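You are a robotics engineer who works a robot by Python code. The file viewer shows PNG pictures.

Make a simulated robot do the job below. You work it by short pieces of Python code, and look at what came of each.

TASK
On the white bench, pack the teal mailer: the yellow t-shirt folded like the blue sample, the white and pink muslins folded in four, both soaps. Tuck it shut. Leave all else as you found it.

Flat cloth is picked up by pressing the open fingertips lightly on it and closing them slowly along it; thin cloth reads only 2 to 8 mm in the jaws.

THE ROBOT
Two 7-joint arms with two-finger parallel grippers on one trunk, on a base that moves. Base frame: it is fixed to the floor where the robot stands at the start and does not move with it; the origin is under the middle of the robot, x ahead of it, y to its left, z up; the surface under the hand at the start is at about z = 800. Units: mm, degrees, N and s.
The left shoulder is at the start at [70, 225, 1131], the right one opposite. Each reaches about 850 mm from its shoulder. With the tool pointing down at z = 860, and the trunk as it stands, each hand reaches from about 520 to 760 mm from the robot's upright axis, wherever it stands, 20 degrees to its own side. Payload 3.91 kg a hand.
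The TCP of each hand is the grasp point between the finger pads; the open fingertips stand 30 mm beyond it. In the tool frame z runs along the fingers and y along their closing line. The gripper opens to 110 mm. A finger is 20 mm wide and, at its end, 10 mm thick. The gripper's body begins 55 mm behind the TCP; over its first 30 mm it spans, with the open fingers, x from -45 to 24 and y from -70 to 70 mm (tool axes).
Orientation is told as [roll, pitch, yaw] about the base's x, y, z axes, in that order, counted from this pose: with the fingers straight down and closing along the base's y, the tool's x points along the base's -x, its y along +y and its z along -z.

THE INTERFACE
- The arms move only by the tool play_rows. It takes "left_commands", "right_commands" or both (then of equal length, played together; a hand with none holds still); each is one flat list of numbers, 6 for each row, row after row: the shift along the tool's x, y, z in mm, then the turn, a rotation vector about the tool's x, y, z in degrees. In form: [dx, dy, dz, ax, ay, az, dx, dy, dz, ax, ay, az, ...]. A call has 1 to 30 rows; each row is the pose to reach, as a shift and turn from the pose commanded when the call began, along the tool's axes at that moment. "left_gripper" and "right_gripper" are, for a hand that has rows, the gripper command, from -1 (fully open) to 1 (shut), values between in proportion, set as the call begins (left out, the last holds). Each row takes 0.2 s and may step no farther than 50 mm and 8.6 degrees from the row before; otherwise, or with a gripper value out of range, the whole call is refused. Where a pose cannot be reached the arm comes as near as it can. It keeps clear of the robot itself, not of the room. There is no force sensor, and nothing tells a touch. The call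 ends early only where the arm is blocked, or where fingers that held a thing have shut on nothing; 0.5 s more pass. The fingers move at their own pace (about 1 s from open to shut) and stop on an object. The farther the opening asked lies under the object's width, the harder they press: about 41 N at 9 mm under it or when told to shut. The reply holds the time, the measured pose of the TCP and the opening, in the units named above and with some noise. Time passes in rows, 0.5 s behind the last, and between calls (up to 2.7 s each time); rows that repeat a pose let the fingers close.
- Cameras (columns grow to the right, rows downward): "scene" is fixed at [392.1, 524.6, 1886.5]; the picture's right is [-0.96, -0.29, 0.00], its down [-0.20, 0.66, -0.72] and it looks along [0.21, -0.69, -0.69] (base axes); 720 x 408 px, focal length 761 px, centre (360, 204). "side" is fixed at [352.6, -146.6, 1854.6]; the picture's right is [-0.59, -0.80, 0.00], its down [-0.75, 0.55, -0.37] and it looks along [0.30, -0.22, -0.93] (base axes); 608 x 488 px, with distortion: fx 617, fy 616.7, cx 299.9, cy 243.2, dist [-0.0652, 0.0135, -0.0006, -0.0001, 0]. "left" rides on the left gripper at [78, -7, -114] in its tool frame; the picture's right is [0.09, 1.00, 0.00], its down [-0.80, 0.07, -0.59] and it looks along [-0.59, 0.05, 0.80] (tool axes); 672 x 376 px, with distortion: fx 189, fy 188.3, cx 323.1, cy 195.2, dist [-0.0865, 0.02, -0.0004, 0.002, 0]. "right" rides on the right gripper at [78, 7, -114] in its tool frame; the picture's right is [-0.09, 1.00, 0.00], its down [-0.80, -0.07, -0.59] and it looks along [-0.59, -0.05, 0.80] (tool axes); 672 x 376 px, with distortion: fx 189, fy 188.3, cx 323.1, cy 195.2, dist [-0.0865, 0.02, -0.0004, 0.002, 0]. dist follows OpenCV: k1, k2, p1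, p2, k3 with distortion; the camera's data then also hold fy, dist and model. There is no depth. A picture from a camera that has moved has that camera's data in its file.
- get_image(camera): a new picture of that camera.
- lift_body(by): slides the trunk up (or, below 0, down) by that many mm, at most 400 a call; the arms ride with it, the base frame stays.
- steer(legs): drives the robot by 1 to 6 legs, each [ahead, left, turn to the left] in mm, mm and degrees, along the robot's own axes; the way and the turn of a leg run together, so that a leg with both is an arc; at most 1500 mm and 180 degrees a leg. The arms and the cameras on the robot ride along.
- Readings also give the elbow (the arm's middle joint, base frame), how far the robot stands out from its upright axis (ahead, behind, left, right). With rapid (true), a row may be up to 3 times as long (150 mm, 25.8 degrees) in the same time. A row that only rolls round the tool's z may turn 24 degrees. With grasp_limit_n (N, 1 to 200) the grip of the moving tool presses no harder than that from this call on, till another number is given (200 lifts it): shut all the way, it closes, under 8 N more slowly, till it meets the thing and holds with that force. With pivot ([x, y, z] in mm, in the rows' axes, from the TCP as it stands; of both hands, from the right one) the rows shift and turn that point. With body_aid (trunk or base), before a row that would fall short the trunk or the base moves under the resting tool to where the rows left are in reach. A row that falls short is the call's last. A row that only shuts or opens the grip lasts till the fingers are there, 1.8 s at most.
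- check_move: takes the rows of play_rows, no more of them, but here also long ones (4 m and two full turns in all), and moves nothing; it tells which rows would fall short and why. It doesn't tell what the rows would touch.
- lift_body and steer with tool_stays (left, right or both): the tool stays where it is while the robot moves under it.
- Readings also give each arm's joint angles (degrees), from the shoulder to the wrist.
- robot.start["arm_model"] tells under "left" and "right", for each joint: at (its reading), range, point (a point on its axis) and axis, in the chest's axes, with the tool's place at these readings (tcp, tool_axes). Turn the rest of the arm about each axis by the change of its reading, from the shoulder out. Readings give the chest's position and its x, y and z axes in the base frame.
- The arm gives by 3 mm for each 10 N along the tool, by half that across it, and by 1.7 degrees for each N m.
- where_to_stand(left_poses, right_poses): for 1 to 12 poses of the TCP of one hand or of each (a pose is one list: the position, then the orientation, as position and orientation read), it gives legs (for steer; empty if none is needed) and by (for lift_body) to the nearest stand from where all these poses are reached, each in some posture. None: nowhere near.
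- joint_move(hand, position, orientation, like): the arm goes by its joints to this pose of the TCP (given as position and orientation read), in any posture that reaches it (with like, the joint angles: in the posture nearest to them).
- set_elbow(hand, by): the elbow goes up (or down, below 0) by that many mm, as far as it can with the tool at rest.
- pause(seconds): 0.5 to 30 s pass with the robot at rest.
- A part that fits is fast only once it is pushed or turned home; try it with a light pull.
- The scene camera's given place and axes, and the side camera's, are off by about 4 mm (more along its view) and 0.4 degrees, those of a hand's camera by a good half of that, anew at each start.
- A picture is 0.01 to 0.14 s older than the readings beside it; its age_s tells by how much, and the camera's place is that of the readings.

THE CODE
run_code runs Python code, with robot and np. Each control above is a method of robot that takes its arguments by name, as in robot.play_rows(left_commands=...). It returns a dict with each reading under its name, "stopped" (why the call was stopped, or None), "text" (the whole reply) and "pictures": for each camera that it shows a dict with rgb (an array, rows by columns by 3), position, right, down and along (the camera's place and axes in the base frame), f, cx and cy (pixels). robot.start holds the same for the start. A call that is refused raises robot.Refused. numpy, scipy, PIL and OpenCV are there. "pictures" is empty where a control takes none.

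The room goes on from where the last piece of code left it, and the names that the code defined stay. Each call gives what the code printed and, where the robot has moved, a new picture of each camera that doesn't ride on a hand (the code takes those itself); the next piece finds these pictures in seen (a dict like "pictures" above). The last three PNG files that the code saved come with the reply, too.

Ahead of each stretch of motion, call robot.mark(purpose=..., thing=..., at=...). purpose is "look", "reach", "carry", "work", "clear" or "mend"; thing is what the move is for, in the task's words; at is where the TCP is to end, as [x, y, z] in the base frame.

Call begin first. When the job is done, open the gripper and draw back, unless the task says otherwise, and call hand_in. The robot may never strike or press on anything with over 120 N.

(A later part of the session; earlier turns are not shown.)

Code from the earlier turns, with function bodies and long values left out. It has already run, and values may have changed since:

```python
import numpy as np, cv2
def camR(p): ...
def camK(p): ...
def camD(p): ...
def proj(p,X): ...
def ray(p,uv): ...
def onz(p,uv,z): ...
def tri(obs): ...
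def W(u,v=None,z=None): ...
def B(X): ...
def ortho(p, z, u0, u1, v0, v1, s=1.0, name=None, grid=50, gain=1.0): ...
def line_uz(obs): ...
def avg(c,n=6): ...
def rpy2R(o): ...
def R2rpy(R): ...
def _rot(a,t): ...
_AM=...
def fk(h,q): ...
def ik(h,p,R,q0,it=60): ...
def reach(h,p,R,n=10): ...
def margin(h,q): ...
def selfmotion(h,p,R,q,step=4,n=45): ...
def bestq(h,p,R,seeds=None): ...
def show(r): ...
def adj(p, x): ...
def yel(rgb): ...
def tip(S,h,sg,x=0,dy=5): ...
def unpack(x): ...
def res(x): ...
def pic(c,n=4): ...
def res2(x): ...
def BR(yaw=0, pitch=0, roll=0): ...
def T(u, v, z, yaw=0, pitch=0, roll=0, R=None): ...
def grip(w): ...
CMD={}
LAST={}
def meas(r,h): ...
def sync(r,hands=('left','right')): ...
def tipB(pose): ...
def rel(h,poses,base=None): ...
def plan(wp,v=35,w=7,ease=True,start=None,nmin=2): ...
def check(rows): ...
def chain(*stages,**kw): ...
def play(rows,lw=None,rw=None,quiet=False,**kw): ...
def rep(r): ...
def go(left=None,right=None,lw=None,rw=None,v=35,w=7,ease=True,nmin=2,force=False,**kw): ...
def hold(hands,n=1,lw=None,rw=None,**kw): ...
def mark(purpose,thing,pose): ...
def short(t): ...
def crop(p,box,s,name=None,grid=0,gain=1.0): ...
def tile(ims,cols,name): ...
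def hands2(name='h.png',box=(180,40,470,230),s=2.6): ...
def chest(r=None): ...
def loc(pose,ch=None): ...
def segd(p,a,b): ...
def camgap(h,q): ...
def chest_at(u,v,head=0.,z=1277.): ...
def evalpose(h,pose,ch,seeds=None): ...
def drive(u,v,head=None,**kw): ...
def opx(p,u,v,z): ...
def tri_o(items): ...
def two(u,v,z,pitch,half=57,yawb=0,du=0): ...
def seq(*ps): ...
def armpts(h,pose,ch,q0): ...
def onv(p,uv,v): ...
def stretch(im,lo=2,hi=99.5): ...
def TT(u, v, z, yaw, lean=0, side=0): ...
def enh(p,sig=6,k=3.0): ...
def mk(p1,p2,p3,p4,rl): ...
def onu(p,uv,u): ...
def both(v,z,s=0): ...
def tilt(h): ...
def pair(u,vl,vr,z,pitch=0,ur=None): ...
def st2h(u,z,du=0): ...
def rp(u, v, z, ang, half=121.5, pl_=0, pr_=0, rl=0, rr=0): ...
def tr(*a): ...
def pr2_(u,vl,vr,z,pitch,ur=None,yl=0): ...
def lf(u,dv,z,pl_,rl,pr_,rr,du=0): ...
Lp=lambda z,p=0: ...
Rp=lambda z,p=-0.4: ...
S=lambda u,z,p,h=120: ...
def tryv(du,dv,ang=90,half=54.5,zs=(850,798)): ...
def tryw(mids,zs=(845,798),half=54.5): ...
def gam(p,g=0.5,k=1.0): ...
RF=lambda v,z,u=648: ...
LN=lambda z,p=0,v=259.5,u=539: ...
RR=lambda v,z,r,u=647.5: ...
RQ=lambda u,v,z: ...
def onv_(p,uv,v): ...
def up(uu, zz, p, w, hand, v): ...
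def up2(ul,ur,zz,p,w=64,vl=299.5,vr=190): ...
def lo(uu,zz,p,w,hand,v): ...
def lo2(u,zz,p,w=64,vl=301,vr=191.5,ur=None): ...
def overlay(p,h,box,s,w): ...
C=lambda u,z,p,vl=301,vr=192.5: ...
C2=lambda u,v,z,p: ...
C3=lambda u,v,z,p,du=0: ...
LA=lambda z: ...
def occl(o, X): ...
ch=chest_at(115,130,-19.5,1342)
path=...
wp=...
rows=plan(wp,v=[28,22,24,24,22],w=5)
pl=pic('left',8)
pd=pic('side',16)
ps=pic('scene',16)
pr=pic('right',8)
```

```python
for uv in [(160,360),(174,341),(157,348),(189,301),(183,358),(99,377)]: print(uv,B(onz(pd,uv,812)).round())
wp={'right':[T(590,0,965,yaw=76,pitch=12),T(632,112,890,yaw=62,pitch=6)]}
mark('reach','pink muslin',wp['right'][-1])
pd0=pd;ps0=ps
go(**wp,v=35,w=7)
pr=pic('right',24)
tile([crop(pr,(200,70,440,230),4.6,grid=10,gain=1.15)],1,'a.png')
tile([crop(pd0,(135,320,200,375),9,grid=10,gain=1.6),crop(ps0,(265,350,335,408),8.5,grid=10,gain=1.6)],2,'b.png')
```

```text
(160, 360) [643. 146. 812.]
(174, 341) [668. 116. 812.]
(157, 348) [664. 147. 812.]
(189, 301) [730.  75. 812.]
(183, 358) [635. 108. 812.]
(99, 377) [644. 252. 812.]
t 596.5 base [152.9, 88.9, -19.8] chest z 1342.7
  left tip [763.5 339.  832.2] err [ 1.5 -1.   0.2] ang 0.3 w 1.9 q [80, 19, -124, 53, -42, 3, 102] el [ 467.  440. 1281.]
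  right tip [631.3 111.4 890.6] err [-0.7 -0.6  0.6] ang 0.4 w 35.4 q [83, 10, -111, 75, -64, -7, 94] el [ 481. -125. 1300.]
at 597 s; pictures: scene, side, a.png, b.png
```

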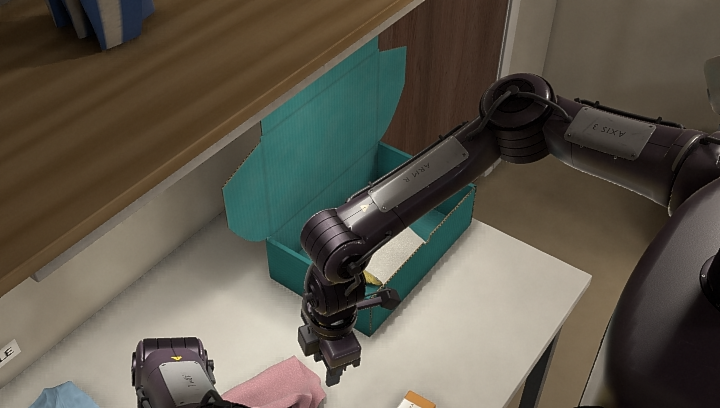

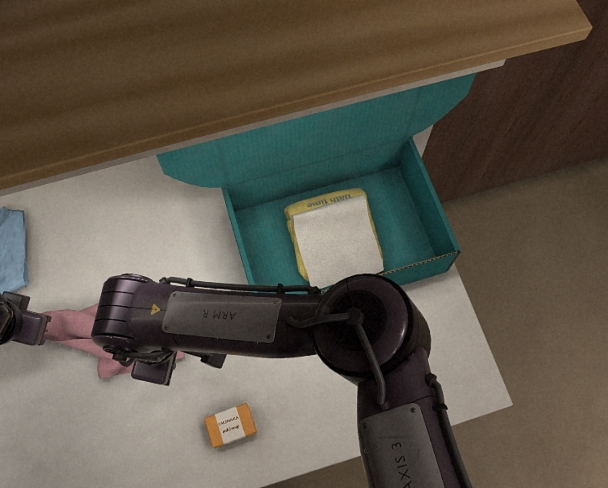

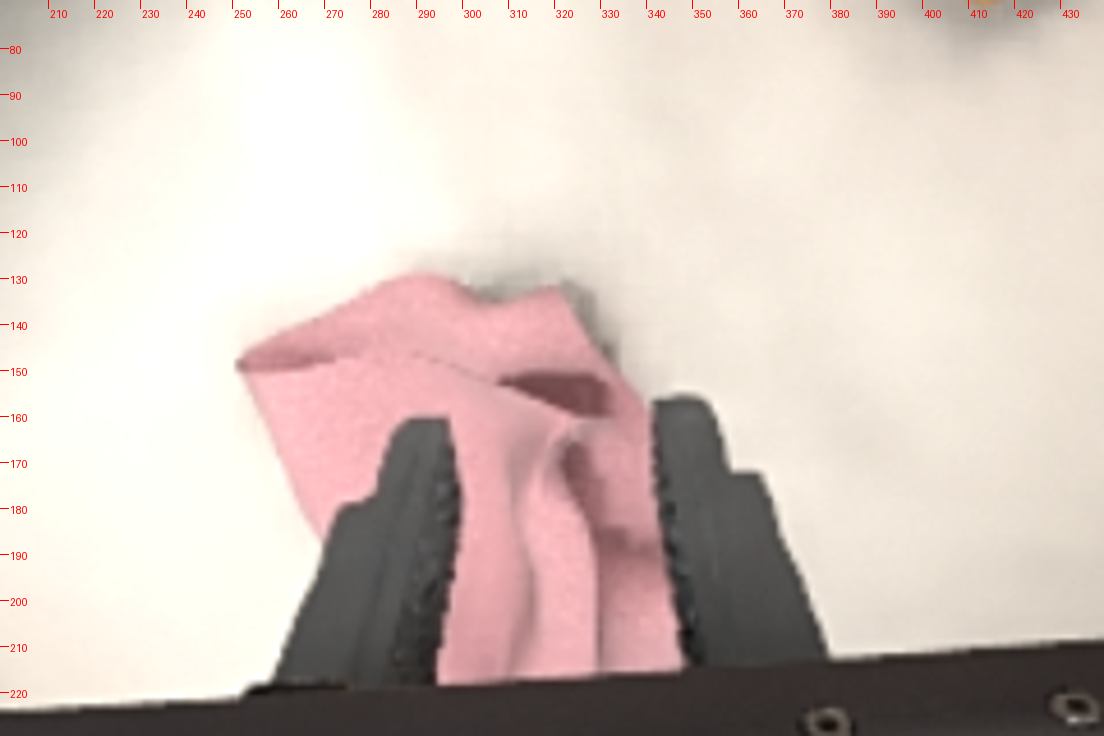

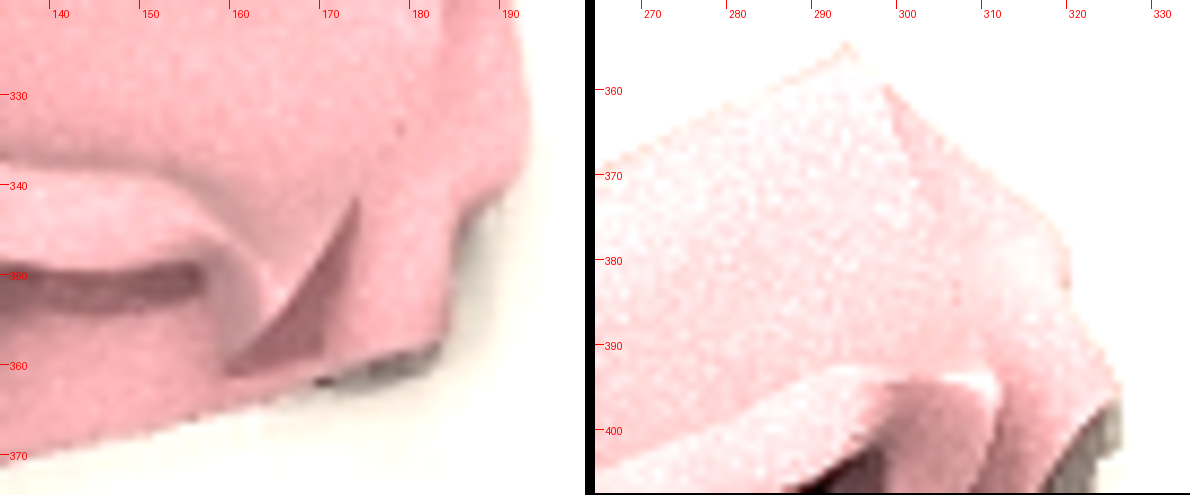

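```python
import inspect
pr=pic('right',6); pl=pic('left',6); pd=pic('side',6); ps=pic('scene',6)
crop(pr,(150,20,520,376),2.6,'a.png',grid=20)
tile([crop(pd,(0,150,304,488),2.5,grid=20),crop(ps,(0,0,720,408),1.3,grid=50)],2,'b.png')
crop(pl,(0,0,672,376),1.6,'c.png',grid=50)
print(tipB(CMD['left']),tipB(CMD['right']))
print(LAST['r']['text'])
```

```text
[762. 340. 832.] [632. 112. 890.]
t: 596.5
left_position: [825.6, 67.3, 861.2]
left_orientation: [7.7, -12.9, -50.7]
left_gripper_width: 1.9
left_joint angles: [79.8, 19.1, -124.4, 52.6, -41.9, 3.3, 102.3]
left_elbow: [587.0, 259.0, 1281.0]
right_position: [629.4, -104.6, 920.4]
right_orientation: [-5.4, -2.6, 42.9]
right_gripper_width: 35.4
right_joint angles: [83.2, 9.6, -111.3, 75.0, -64.3, -6.6, 94.2]
right_elbow: [412.0, -278.0, 1300.0]
right joints allow a turn about the tool's z of: [90.0, -290.0]
trunk travel left (down, up): [-838.0, 102.0]
robot x, y, heading: [152.9, 88.9, -19.8]
stands out: [670.0, 260.0, 390.0, 330.0]
chest position: [159.5, 84.3, 1342.7]
chest axes: [[0.9429, -0.3331, -0.0052], [0.3331, 0.9429, -0.0007], [0.0052, -0.0011, 1.0]]
at 597 s; pictures: a.png, b.png, c.png
```

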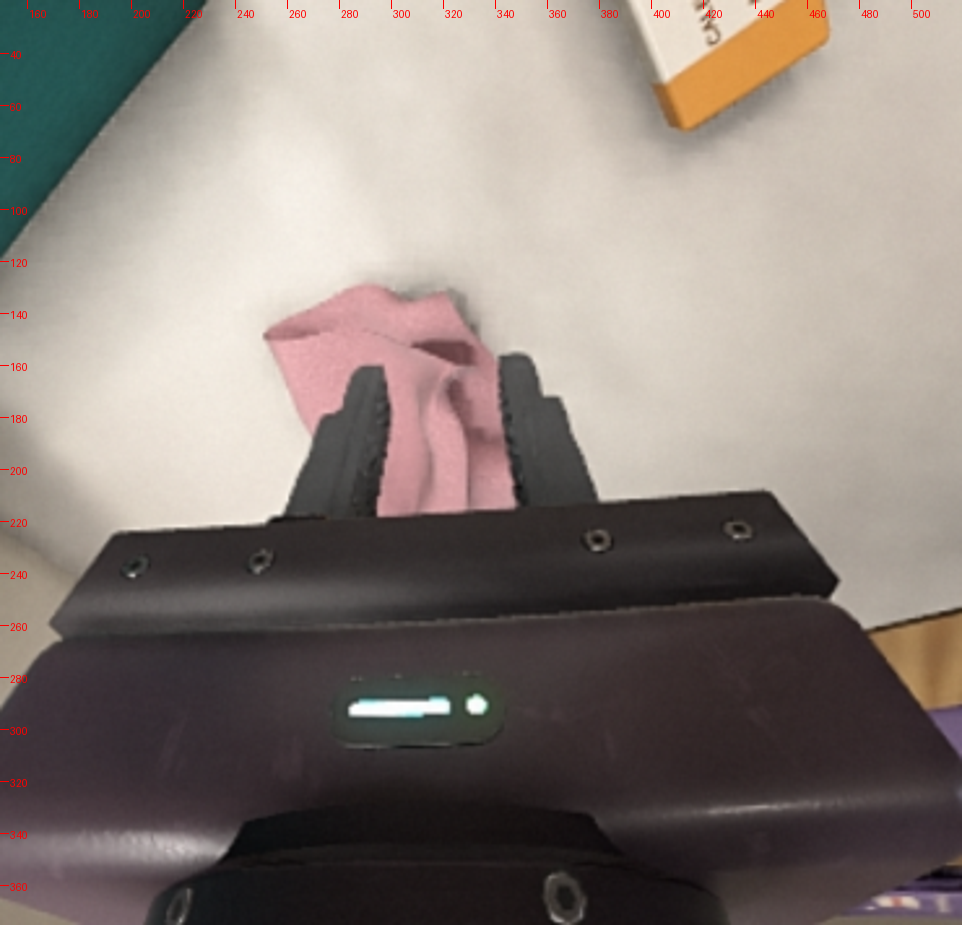

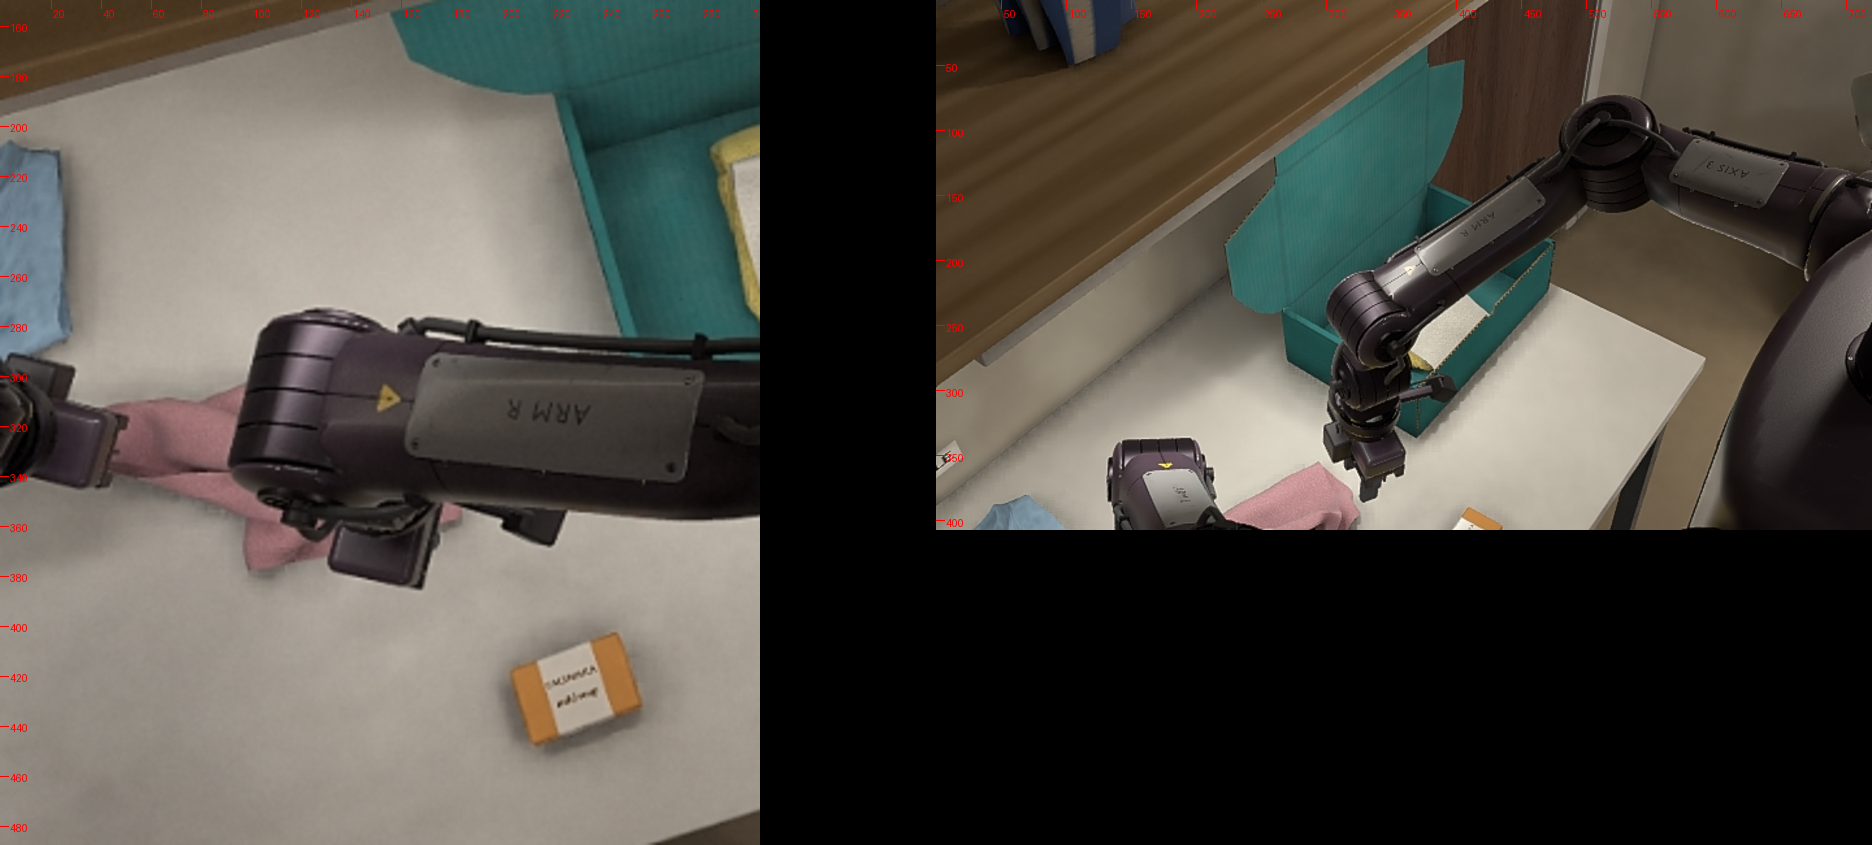

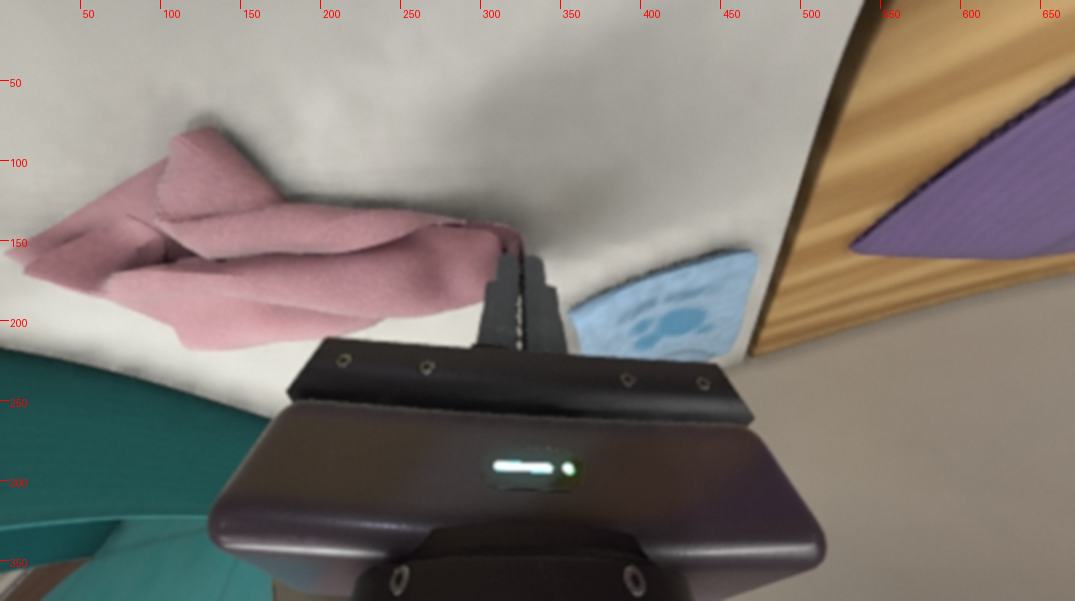

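```python
tile([crop(enh(pr,8,1.5),(240,115,370,225),7,grid=10),crop(enh(pl,8,1.5),(0,70,200,230),4.6,grid=20),
      crop(enh(pd0,8,1.5),(80,280,200,390),7,grid=10),crop(enh(ps0,8,1.5),(220,340,350,408),7,grid=10)],2,'a.png')
crop(enh(pd0,8,1.5),(0,270,220,400),6,'b.png',grid=10)
```

```text
at 597 s; pictures: a.png, b.png
```

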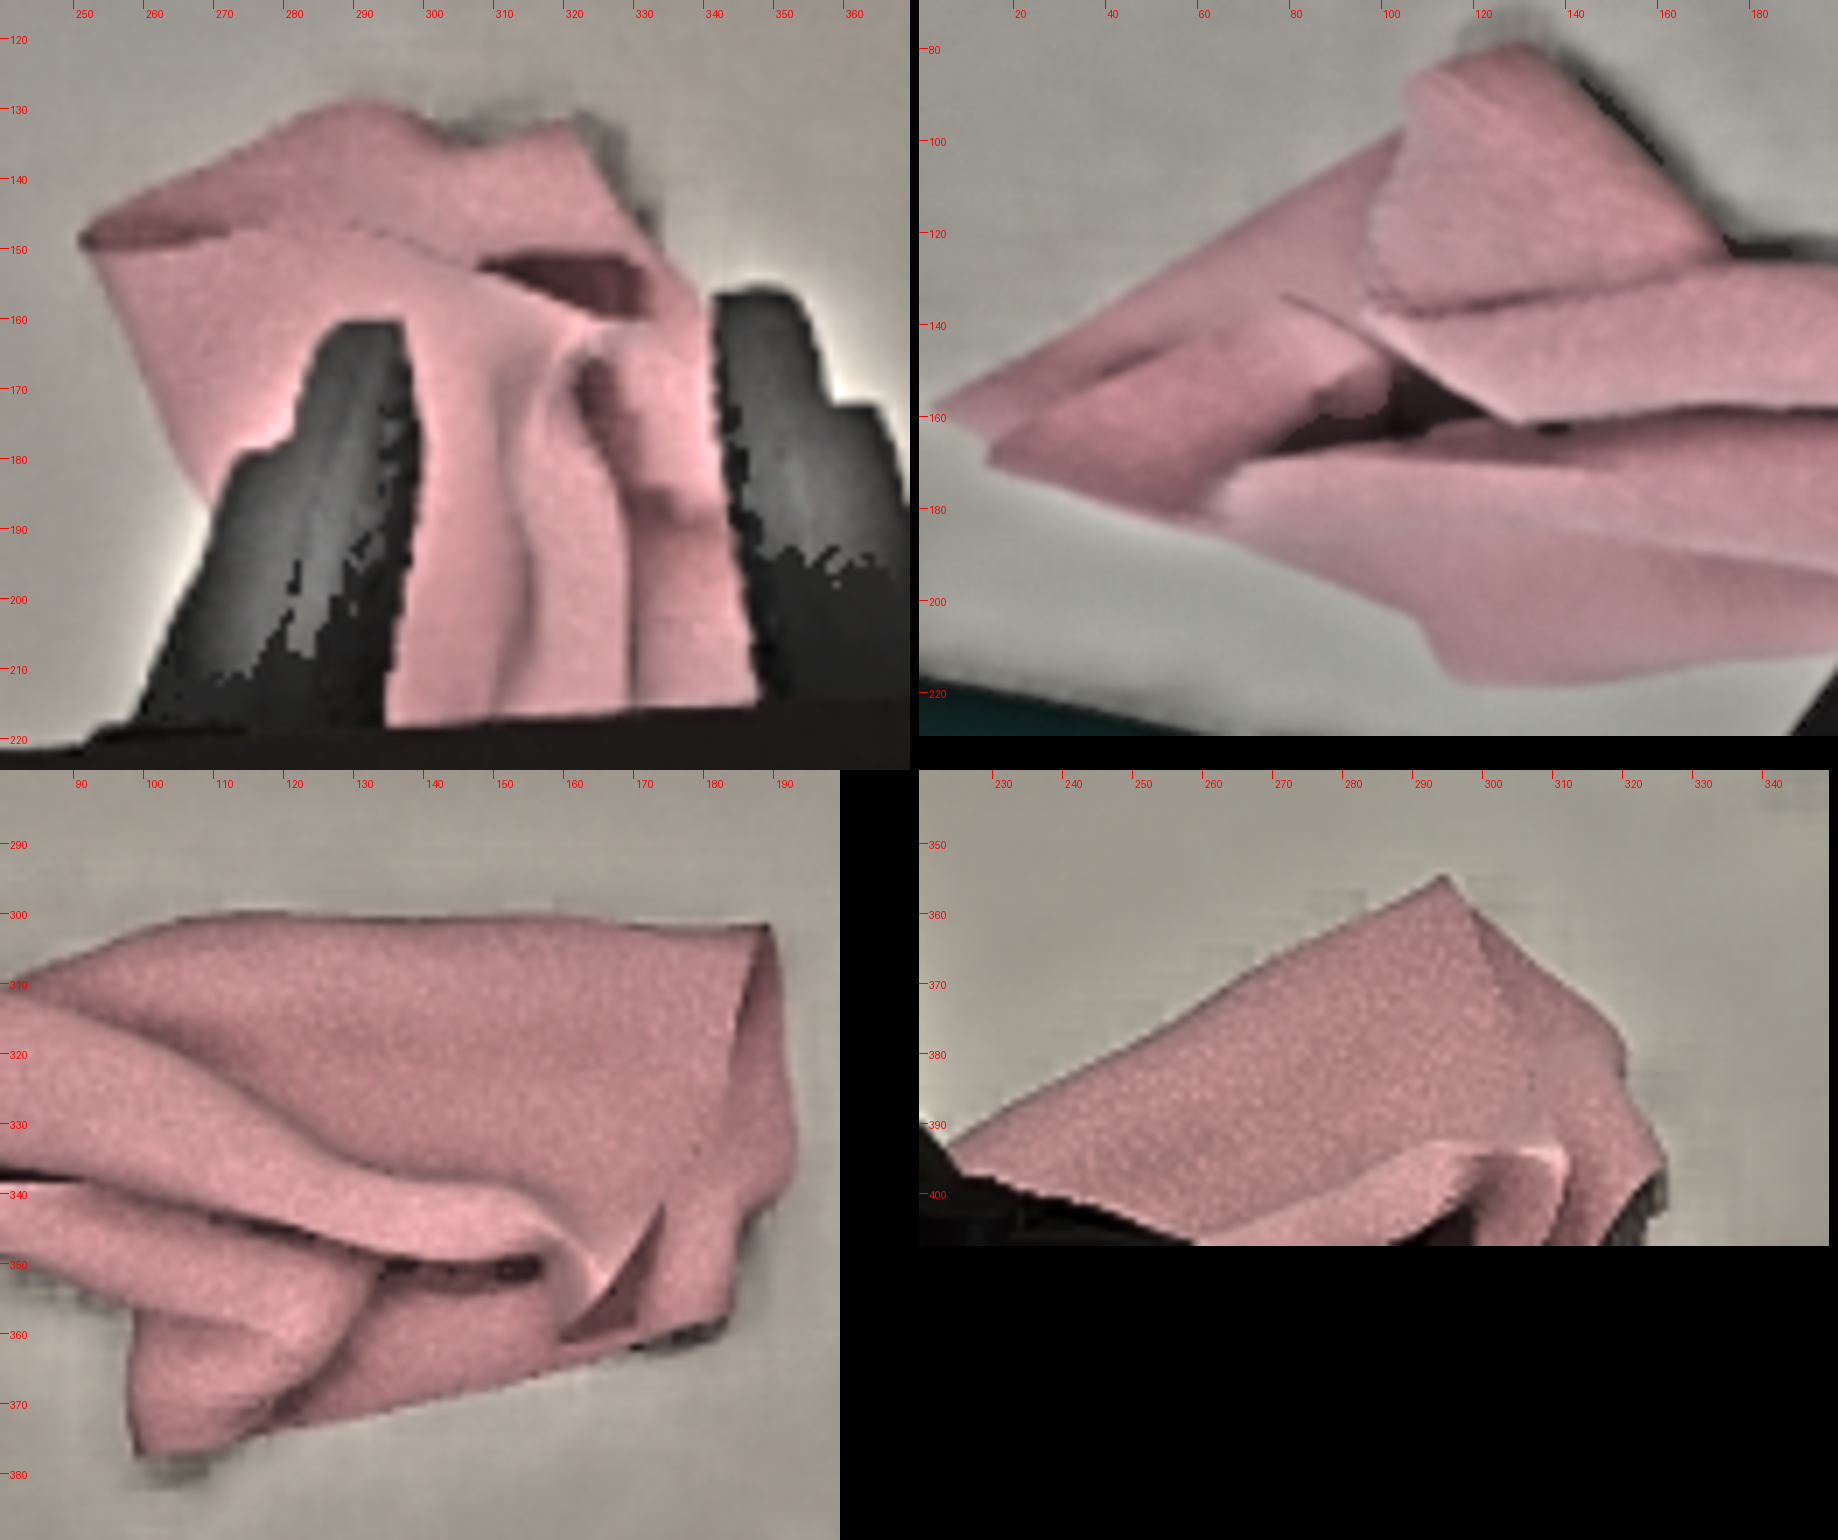

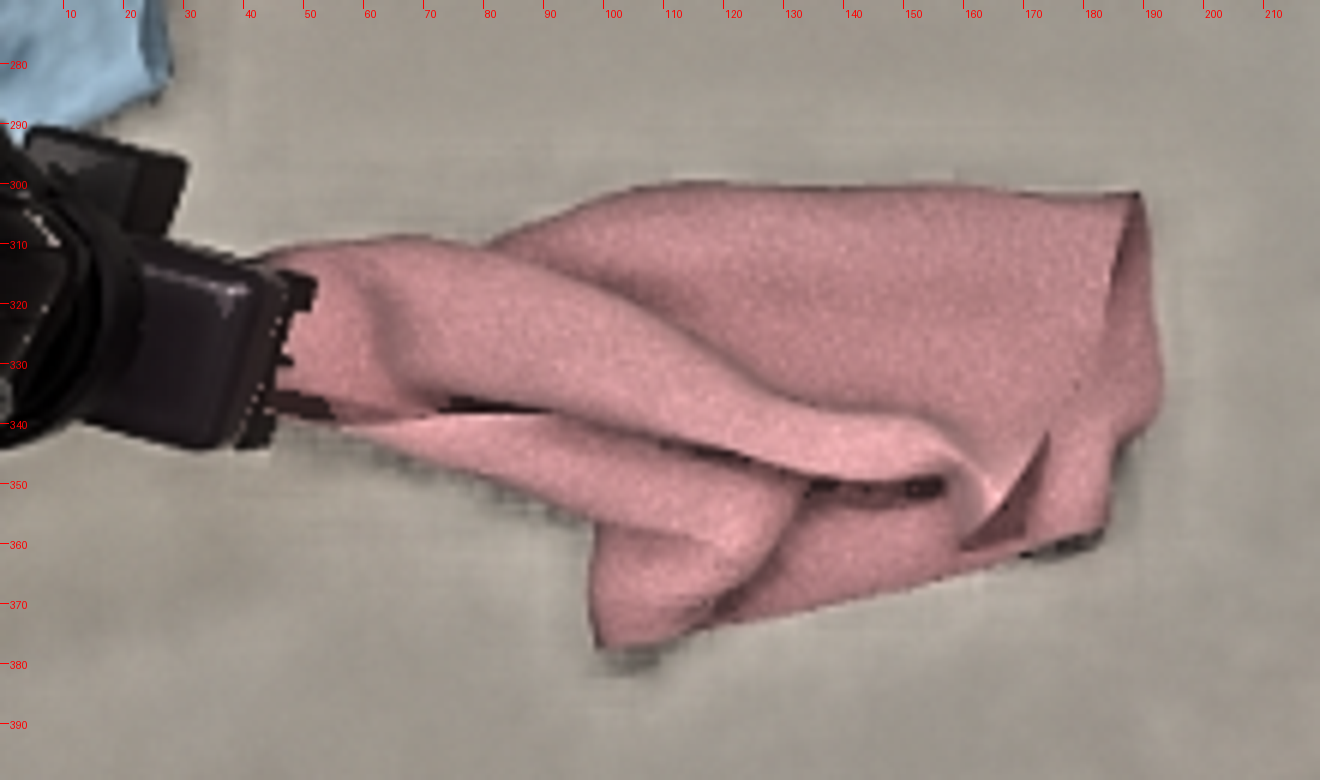

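```python
print('fold end'); tr((pd0,(188.5,302)),(ps0,(294.5,354.5)),(pr,(251,149)))
print('near right'); tr((pd0,(182.5,358)),(ps0,(326,397)),(pr,(320,132)),(pl,(2,158)))
print('B tip'); tr((pd0,(160,360.5)),(pr,(331,160))); tr((pd0,(160,360.5)),(pl,(15,169))); tr((pr,(331,160)),(pl,(15,169)))
print('ridge end'); tr((pd0,(157,349)),(ps0,(298,394.5)));tr((pd0,(157,349)),(pr,(323,165)));tr((pd0,(157,349)),(pl,(68,170)))
print('bend'); tr((pd0,(165,354)),(ps0,(311,394))); tr((pd0,(165,354)),(pr,(323,160)))
print('lift start'); tr((pd0,(174,341)),(pr,(307,152.5)))
print('near left'); tr((pd0,(99,377)),(pl,(130,79)))
for nm,X in (('a',(643,146,800)),('b',(643,146,820))):
    print([np.round(proj(p,W(*X)),1) for p in (pd0,ps0,pr,pl)])
```

```text
fold end
[730.  76. 806.] [0.7, 0.4, 0.7] from hand 134
near right
[636. 108. 807.] [1.5, 1.7, 2.6, 1.2] from hand 83
B tip
[646. 148. 800.] [1.5, 1.5] from hand 98
[641. 143. 831.] [4.4, 4.4] from hand 67
[642. 135. 827.] [3.3, 3.3] from hand 68
ridge end
[660. 145. 834.] [3.3, 3.3] from hand 71
[665. 151. 795.] [1.9, 1.9] from hand 108
[661. 146. 820.] [0.1, 0.1] from hand 83
bend
[645. 133. 835.] [1.3, 1.3] from hand 60
[649. 134. 819.] [0.9, 0.9] from hand 76
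lift start
[667. 117. 810.] [1.8, 1.8] from hand 88
near left
[645. 253. 806.] [0.4, 0.4] from hand 165
[array([161.5, 361.1]), array([308.5, 413. ]), array([333.4, 157.5]), array([ 55.5, 140.6])]
[array([159.1, 358.8]), array([308. , 406.3]), array([332.7, 165. ]), array([ 29.9, 154.7])]
at 597 s; pictures: none, as the robot has not moved
```

```python
tr((pd0,(165,354)),(ps0,(311,394)),(pl,(15,169)))
tr((pd0,(153,342)),(ps0,(292,393)));tr((pd0,(155,343)),(ps0,(293,393)),(pl,(62,180)));tr((ps0,(293,393)),(pl,(62,180)));tr((pr,(313,175)),(ps0,(293,393)))
tr((pd0,(160,360.5)),(pl,(55,144)))
for X in [(645,133,832),(655,140,832),(665,148,830),(675,165,828),(660,147,820)]:
    print(X,[np.round(proj(p,W(*X)),1).tolist() for p in (pd0,ps0,pr,pl)])
ortho(enh(pd0,8,1.5),826,600,780,60,360,4,'a.png',grid=20)
```

```text
[647. 132. 829.] [1.1, 3.2, 2.3] from hand 66
[672. 148. 833.] [1.3, 1.3] from hand 79
[668. 147. 832.] [1.7, 4.4, 4.8] from hand 76
[666. 150. 835.] [4.2, 4.2] from hand 75
[674. 144. 825.] [2.0, 2.0] from hand 84
[644. 148. 804.] [0.4, 0.4] from hand 94
(645, 133, 832) [[164.9, 354.0], [311.9, 395.7], [325.1, 162.6], [6.3, 173.0]]
(655, 140, 832) [[159.5, 349.6], [304.2, 395.6], [321.3, 170.5], [38.4, 178.2]]
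(665, 148, 830) [[153.9, 345.5], [296.2, 396.5], [318.4, 177.7], [66.8, 180.6]]
(675, 165, 828) [[143.1, 343.0], [284.5, 401.4], [319.4, 188.9], [95.8, 178.7]]
(660, 147, 820) [[156.4, 349.4], [299.3, 401.1], [322.0, 171.2], [67.2, 169.1]]
at 597 s; pictures: a.png
```

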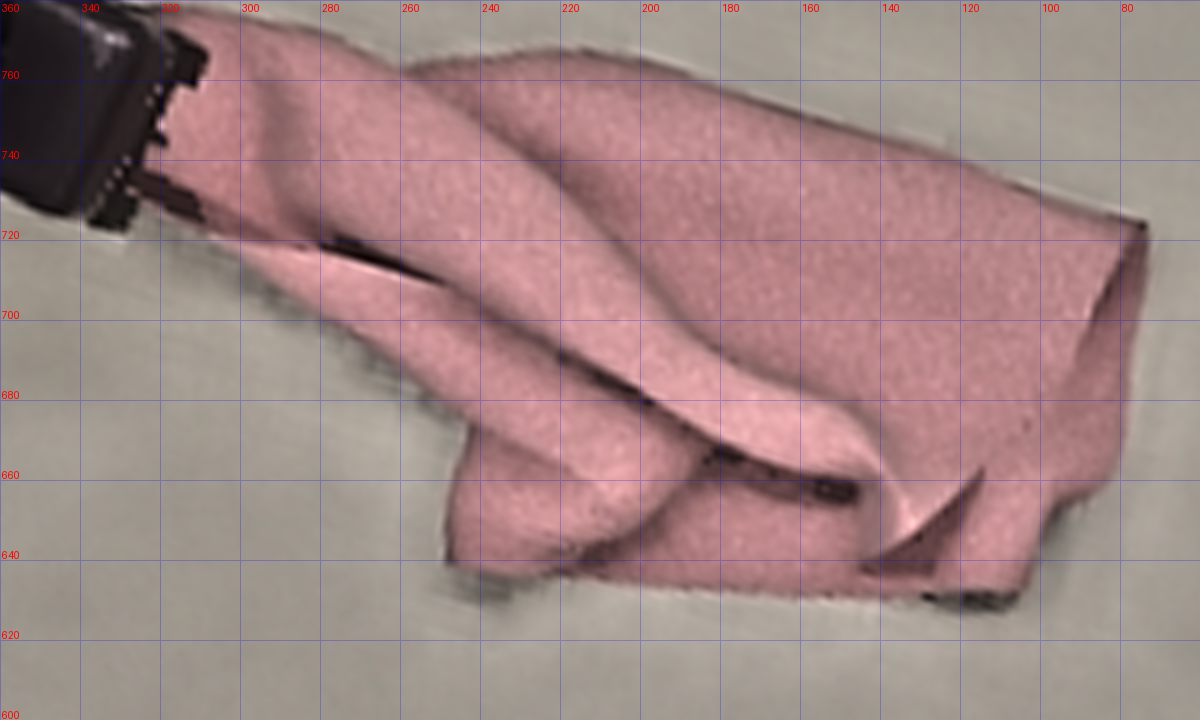

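```python
import os
print(os.getcwd(), [f for f in os.listdir('.') if not f.endswith('.png')][:40])
rows=plan({'right':[T(652,137,858,yaw=34,pitch=3),T(657,140,835,yaw=30,pitch=0),T(657,140,812,yaw=30,pitch=0)]},v=22,w=8)
print(check(rows))
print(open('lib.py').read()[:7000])
```

```text
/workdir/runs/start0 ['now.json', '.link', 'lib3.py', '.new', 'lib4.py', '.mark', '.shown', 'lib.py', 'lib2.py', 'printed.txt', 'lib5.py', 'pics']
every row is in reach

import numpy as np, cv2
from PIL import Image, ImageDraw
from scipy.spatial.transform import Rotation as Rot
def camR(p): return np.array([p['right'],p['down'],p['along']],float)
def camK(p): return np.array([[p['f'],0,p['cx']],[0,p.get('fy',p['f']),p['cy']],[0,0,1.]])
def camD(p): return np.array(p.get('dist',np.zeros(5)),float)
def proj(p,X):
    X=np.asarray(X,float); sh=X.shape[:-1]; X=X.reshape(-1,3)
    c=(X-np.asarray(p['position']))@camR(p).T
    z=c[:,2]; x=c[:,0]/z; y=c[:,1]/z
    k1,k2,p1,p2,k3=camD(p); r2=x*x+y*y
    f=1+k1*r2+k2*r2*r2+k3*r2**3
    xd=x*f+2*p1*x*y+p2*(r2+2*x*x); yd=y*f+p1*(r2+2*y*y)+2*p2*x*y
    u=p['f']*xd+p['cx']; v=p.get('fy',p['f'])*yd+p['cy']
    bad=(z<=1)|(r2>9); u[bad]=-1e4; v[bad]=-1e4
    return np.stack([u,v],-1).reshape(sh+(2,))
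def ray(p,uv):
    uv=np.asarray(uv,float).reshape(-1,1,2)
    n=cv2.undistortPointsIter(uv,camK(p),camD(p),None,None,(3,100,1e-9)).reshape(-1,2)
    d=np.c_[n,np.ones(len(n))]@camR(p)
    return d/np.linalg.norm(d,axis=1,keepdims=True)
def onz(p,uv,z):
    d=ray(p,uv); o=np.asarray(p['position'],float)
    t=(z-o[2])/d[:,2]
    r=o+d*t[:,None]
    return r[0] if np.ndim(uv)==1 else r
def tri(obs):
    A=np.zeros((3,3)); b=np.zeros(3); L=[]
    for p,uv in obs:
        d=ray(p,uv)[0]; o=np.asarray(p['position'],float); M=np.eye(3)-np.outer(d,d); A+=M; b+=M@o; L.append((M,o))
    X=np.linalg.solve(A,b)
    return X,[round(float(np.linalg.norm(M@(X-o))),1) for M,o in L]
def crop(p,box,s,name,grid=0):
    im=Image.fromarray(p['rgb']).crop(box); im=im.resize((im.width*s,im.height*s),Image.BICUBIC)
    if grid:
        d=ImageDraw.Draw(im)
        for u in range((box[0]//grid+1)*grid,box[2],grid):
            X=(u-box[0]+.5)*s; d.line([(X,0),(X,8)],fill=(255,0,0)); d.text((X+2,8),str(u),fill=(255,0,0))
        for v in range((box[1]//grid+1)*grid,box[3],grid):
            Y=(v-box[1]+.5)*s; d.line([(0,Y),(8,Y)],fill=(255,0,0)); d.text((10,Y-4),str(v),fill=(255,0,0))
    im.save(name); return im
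at 597 s; pictures: scene, side
```

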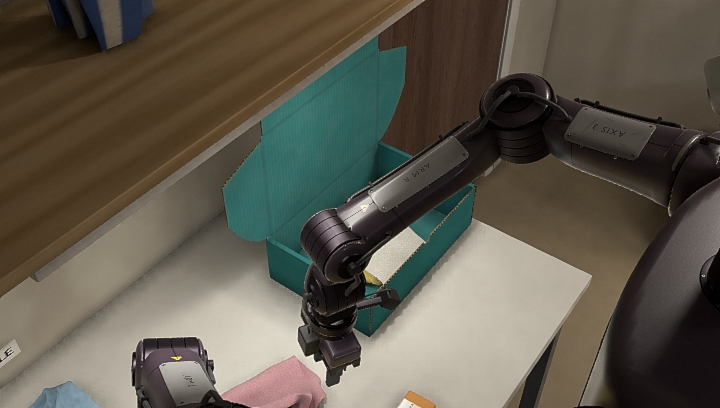

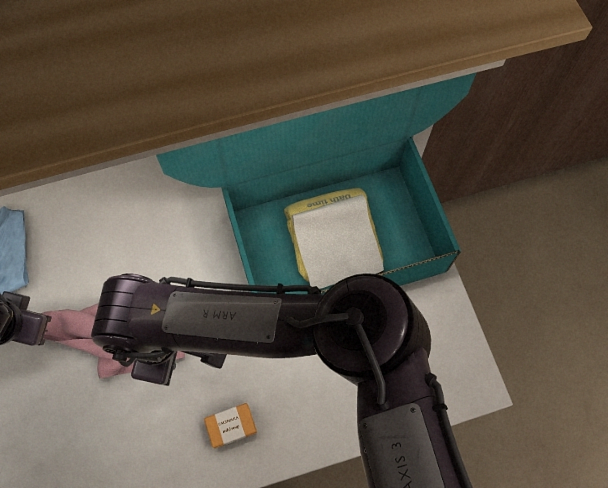

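```python
g=T(657,140,812,yaw=30,pitch=0)
mark('reach','pink muslin',g)
go(right=[T(652,137,858,yaw=34,pitch=3),T(657,140,835,yaw=30,pitch=0),g],rw=41,v=22,w=8)
pr=pic('right',4); pl=pic('left',4)
tile([crop(enh(pr,8,1.5),(220,80,420,230),4.5,grid=20),crop(enh(pl,8,1.5),(0,70,200,230),4.5,grid=20)],2,'a.png')
```

```text
t 599.2 base [152.9, 88.9, -19.8] chest z 1342.7
  left tip [763.4 339.1 832.2] err [ 1.4 -0.9  0.2] ang 0.3 w 1.9 q [80, 19, -124, 53, -42, 3, 102] el [ 467.  440. 1281.]
  right tip [657.1 138.6 812.8] err [ 0.1 -1.4  0.8] ang 0.1 w 41.5 q [69, -7, -108, 36, -64, 0, 106] el [ 459.  -36. 1233.]
at 599 s; pictures: scene, side, a.png
```

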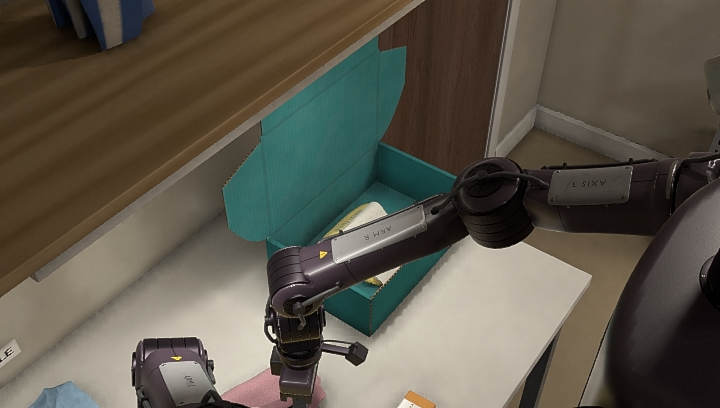

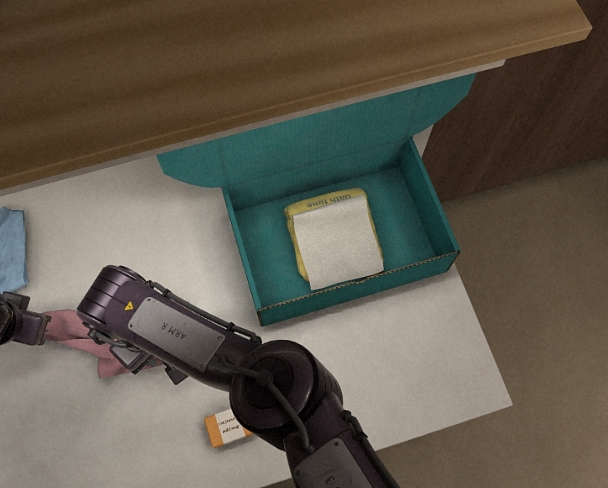

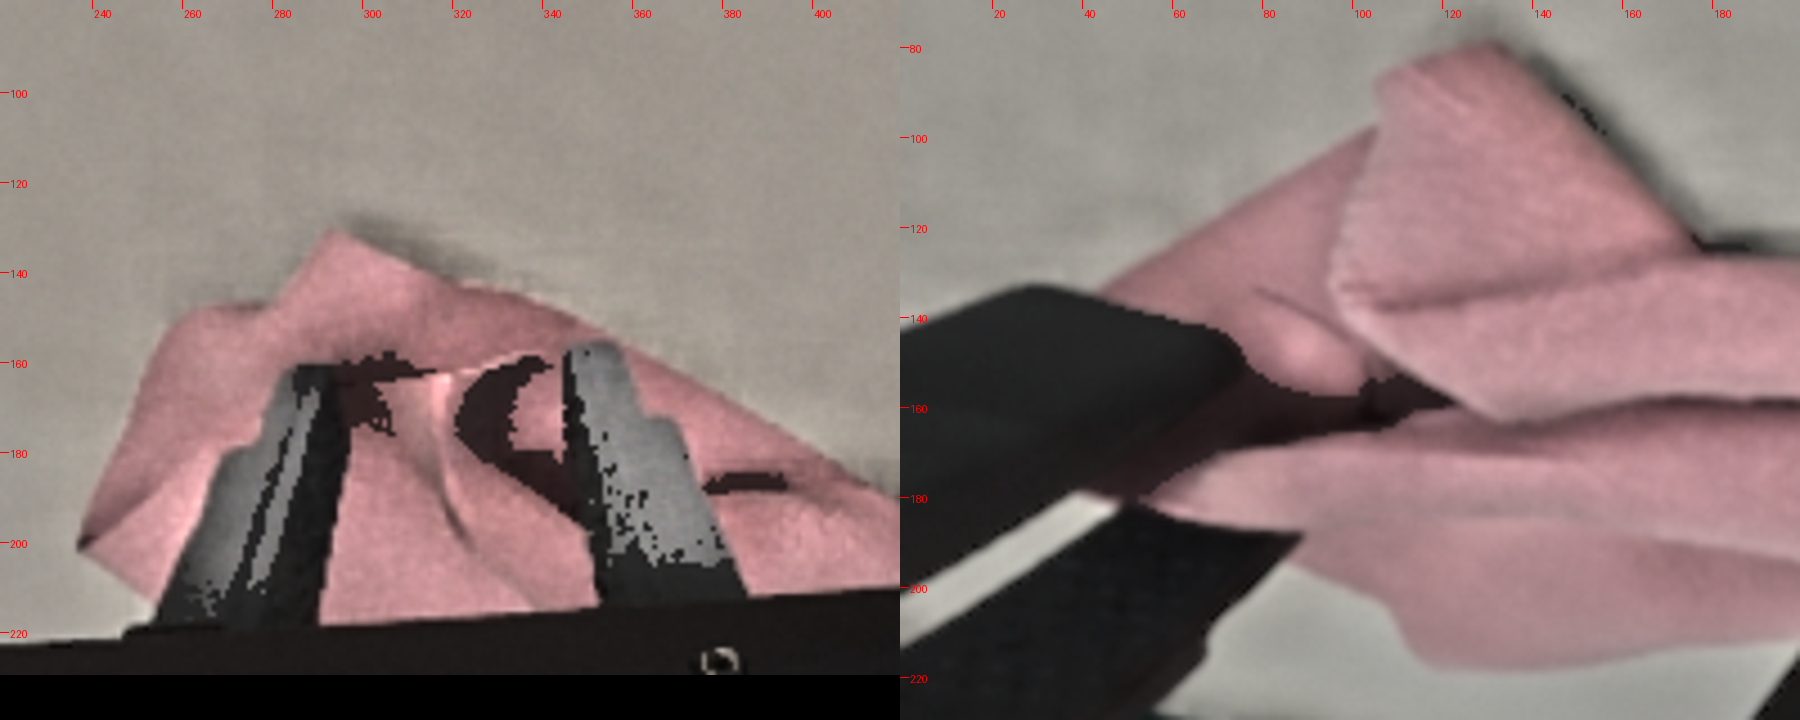

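```python
hold(['right'],6,rw=0,grasp_limit_n=22)
pr=pic('right',4); pl=pic('left',4)
tile([crop(pr,(220,80,420,230),4.5,grid=20,gain=1.2),crop(pl,(0,70,200,230),4.5,grid=20,gain=1.2)],2,'a.png')
```

```text
t 602.1 base [152.9, 88.9, -19.8] chest z 1342.7
  left tip [763.5 339.2 832.2] err [ 1.5 -0.8  0.2] ang 0.3 w 1.9 q [80, 19, -124, 53, -42, 3, 102] el [ 467.  440. 1281.]
  right tip [656.7 138.8 812.5] err [-0.3 -1.2  0.5] ang 0.2 w 2.4 q [69, -8, -108, 35, -64, 0, 106] el [ 459.  -35. 1233.]
at 602 s; pictures: scene, side, a.png
```

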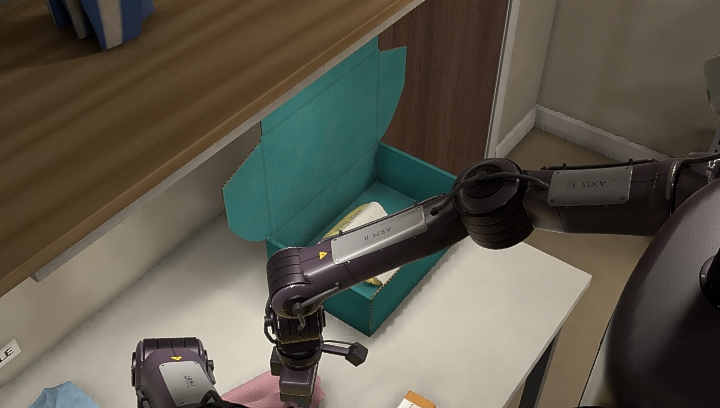

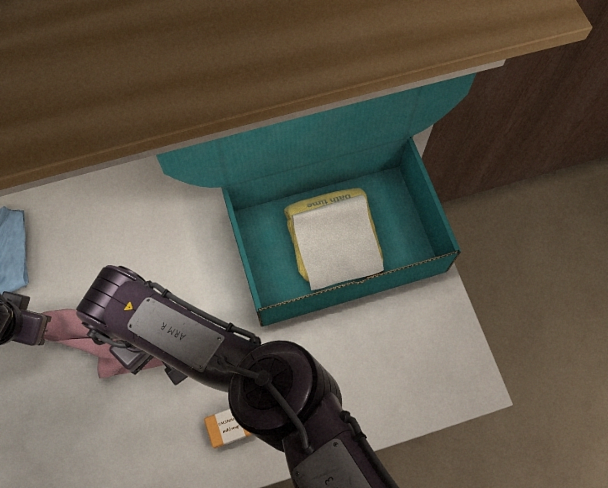

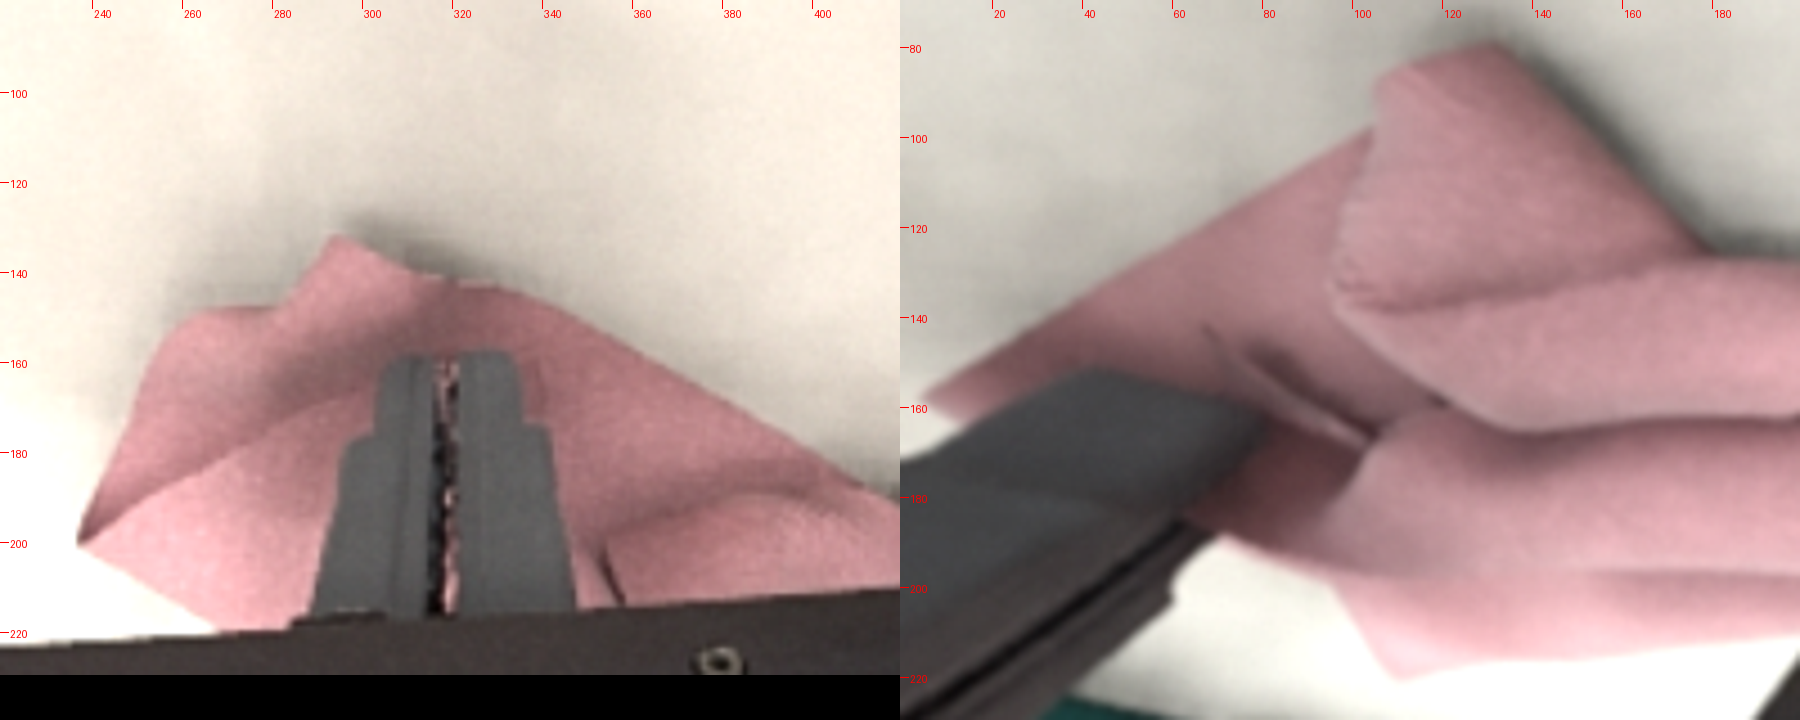

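```python
print(_AM['right']['rg'].tolist()); print(_AM['left']['rg'].tolist())
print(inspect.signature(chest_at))
for ang,bases in ((-90,[(40,245),(70,245),(70,320),(70,180)]),(90,[(40,245),(70,245),(70,170),(70,320)])):
  s=-1 if ang<0 else 1
  for bu,bv in bases:
    ch=chest_at(bu,bv,-19.5,1342)
    print('ang',ang,'base',bu,bv)
    for dv,z in ((-60,1070),(40,900),(170,830),(60,930),(-45,820)):
        P=rp(514.5,245+s*dv,z,ang,half=124.5)
        print('   ',dv,z,[evalpose(h,P[h],ch) for h in ('left','right')])
```

```text
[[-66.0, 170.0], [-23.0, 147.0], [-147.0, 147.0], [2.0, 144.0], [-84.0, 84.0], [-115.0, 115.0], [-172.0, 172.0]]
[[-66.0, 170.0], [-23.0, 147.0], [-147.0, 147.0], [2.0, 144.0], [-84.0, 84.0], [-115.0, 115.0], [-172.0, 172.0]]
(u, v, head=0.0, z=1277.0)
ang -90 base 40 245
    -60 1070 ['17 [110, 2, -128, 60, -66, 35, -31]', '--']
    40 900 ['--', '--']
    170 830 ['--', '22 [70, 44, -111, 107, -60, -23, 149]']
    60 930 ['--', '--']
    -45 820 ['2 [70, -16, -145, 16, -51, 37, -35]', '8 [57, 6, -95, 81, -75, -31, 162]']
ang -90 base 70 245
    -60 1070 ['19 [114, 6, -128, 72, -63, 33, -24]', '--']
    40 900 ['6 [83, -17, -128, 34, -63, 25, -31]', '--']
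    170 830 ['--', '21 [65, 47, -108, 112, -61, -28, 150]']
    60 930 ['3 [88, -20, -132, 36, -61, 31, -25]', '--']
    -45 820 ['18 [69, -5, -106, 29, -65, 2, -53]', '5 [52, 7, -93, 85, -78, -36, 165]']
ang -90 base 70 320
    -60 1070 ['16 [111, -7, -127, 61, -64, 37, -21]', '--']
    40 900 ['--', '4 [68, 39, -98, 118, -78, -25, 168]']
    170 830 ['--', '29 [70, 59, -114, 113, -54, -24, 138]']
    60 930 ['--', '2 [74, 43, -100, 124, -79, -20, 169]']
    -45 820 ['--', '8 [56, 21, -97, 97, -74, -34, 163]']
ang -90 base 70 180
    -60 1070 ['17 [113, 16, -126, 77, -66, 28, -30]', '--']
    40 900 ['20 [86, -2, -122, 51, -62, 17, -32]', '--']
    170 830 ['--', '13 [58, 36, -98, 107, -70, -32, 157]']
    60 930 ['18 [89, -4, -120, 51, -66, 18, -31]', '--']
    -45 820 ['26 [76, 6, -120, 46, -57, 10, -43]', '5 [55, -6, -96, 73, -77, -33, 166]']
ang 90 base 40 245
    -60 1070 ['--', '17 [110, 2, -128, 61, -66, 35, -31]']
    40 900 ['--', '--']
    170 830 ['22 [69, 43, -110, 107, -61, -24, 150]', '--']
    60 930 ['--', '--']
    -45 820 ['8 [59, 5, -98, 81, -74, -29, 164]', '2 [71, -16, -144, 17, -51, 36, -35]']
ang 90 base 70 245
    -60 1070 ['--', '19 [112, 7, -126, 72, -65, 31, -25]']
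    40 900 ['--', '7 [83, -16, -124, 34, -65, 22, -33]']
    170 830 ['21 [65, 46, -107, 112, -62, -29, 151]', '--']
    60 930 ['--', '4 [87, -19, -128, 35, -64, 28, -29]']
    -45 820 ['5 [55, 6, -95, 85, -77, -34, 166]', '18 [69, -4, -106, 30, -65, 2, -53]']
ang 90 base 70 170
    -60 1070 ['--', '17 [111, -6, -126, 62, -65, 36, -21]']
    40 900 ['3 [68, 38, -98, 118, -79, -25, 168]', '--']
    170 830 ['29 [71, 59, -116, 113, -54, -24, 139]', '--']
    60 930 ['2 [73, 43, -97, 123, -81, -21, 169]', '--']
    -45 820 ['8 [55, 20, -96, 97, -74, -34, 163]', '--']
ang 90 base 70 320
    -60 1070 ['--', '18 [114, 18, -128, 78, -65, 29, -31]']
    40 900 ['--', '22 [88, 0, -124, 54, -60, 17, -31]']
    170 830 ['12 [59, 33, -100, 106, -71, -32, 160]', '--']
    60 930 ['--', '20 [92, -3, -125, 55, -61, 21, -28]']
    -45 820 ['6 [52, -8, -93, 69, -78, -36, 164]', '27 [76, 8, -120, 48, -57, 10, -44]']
at 602 s; pictures: none, as the robot has not moved
```

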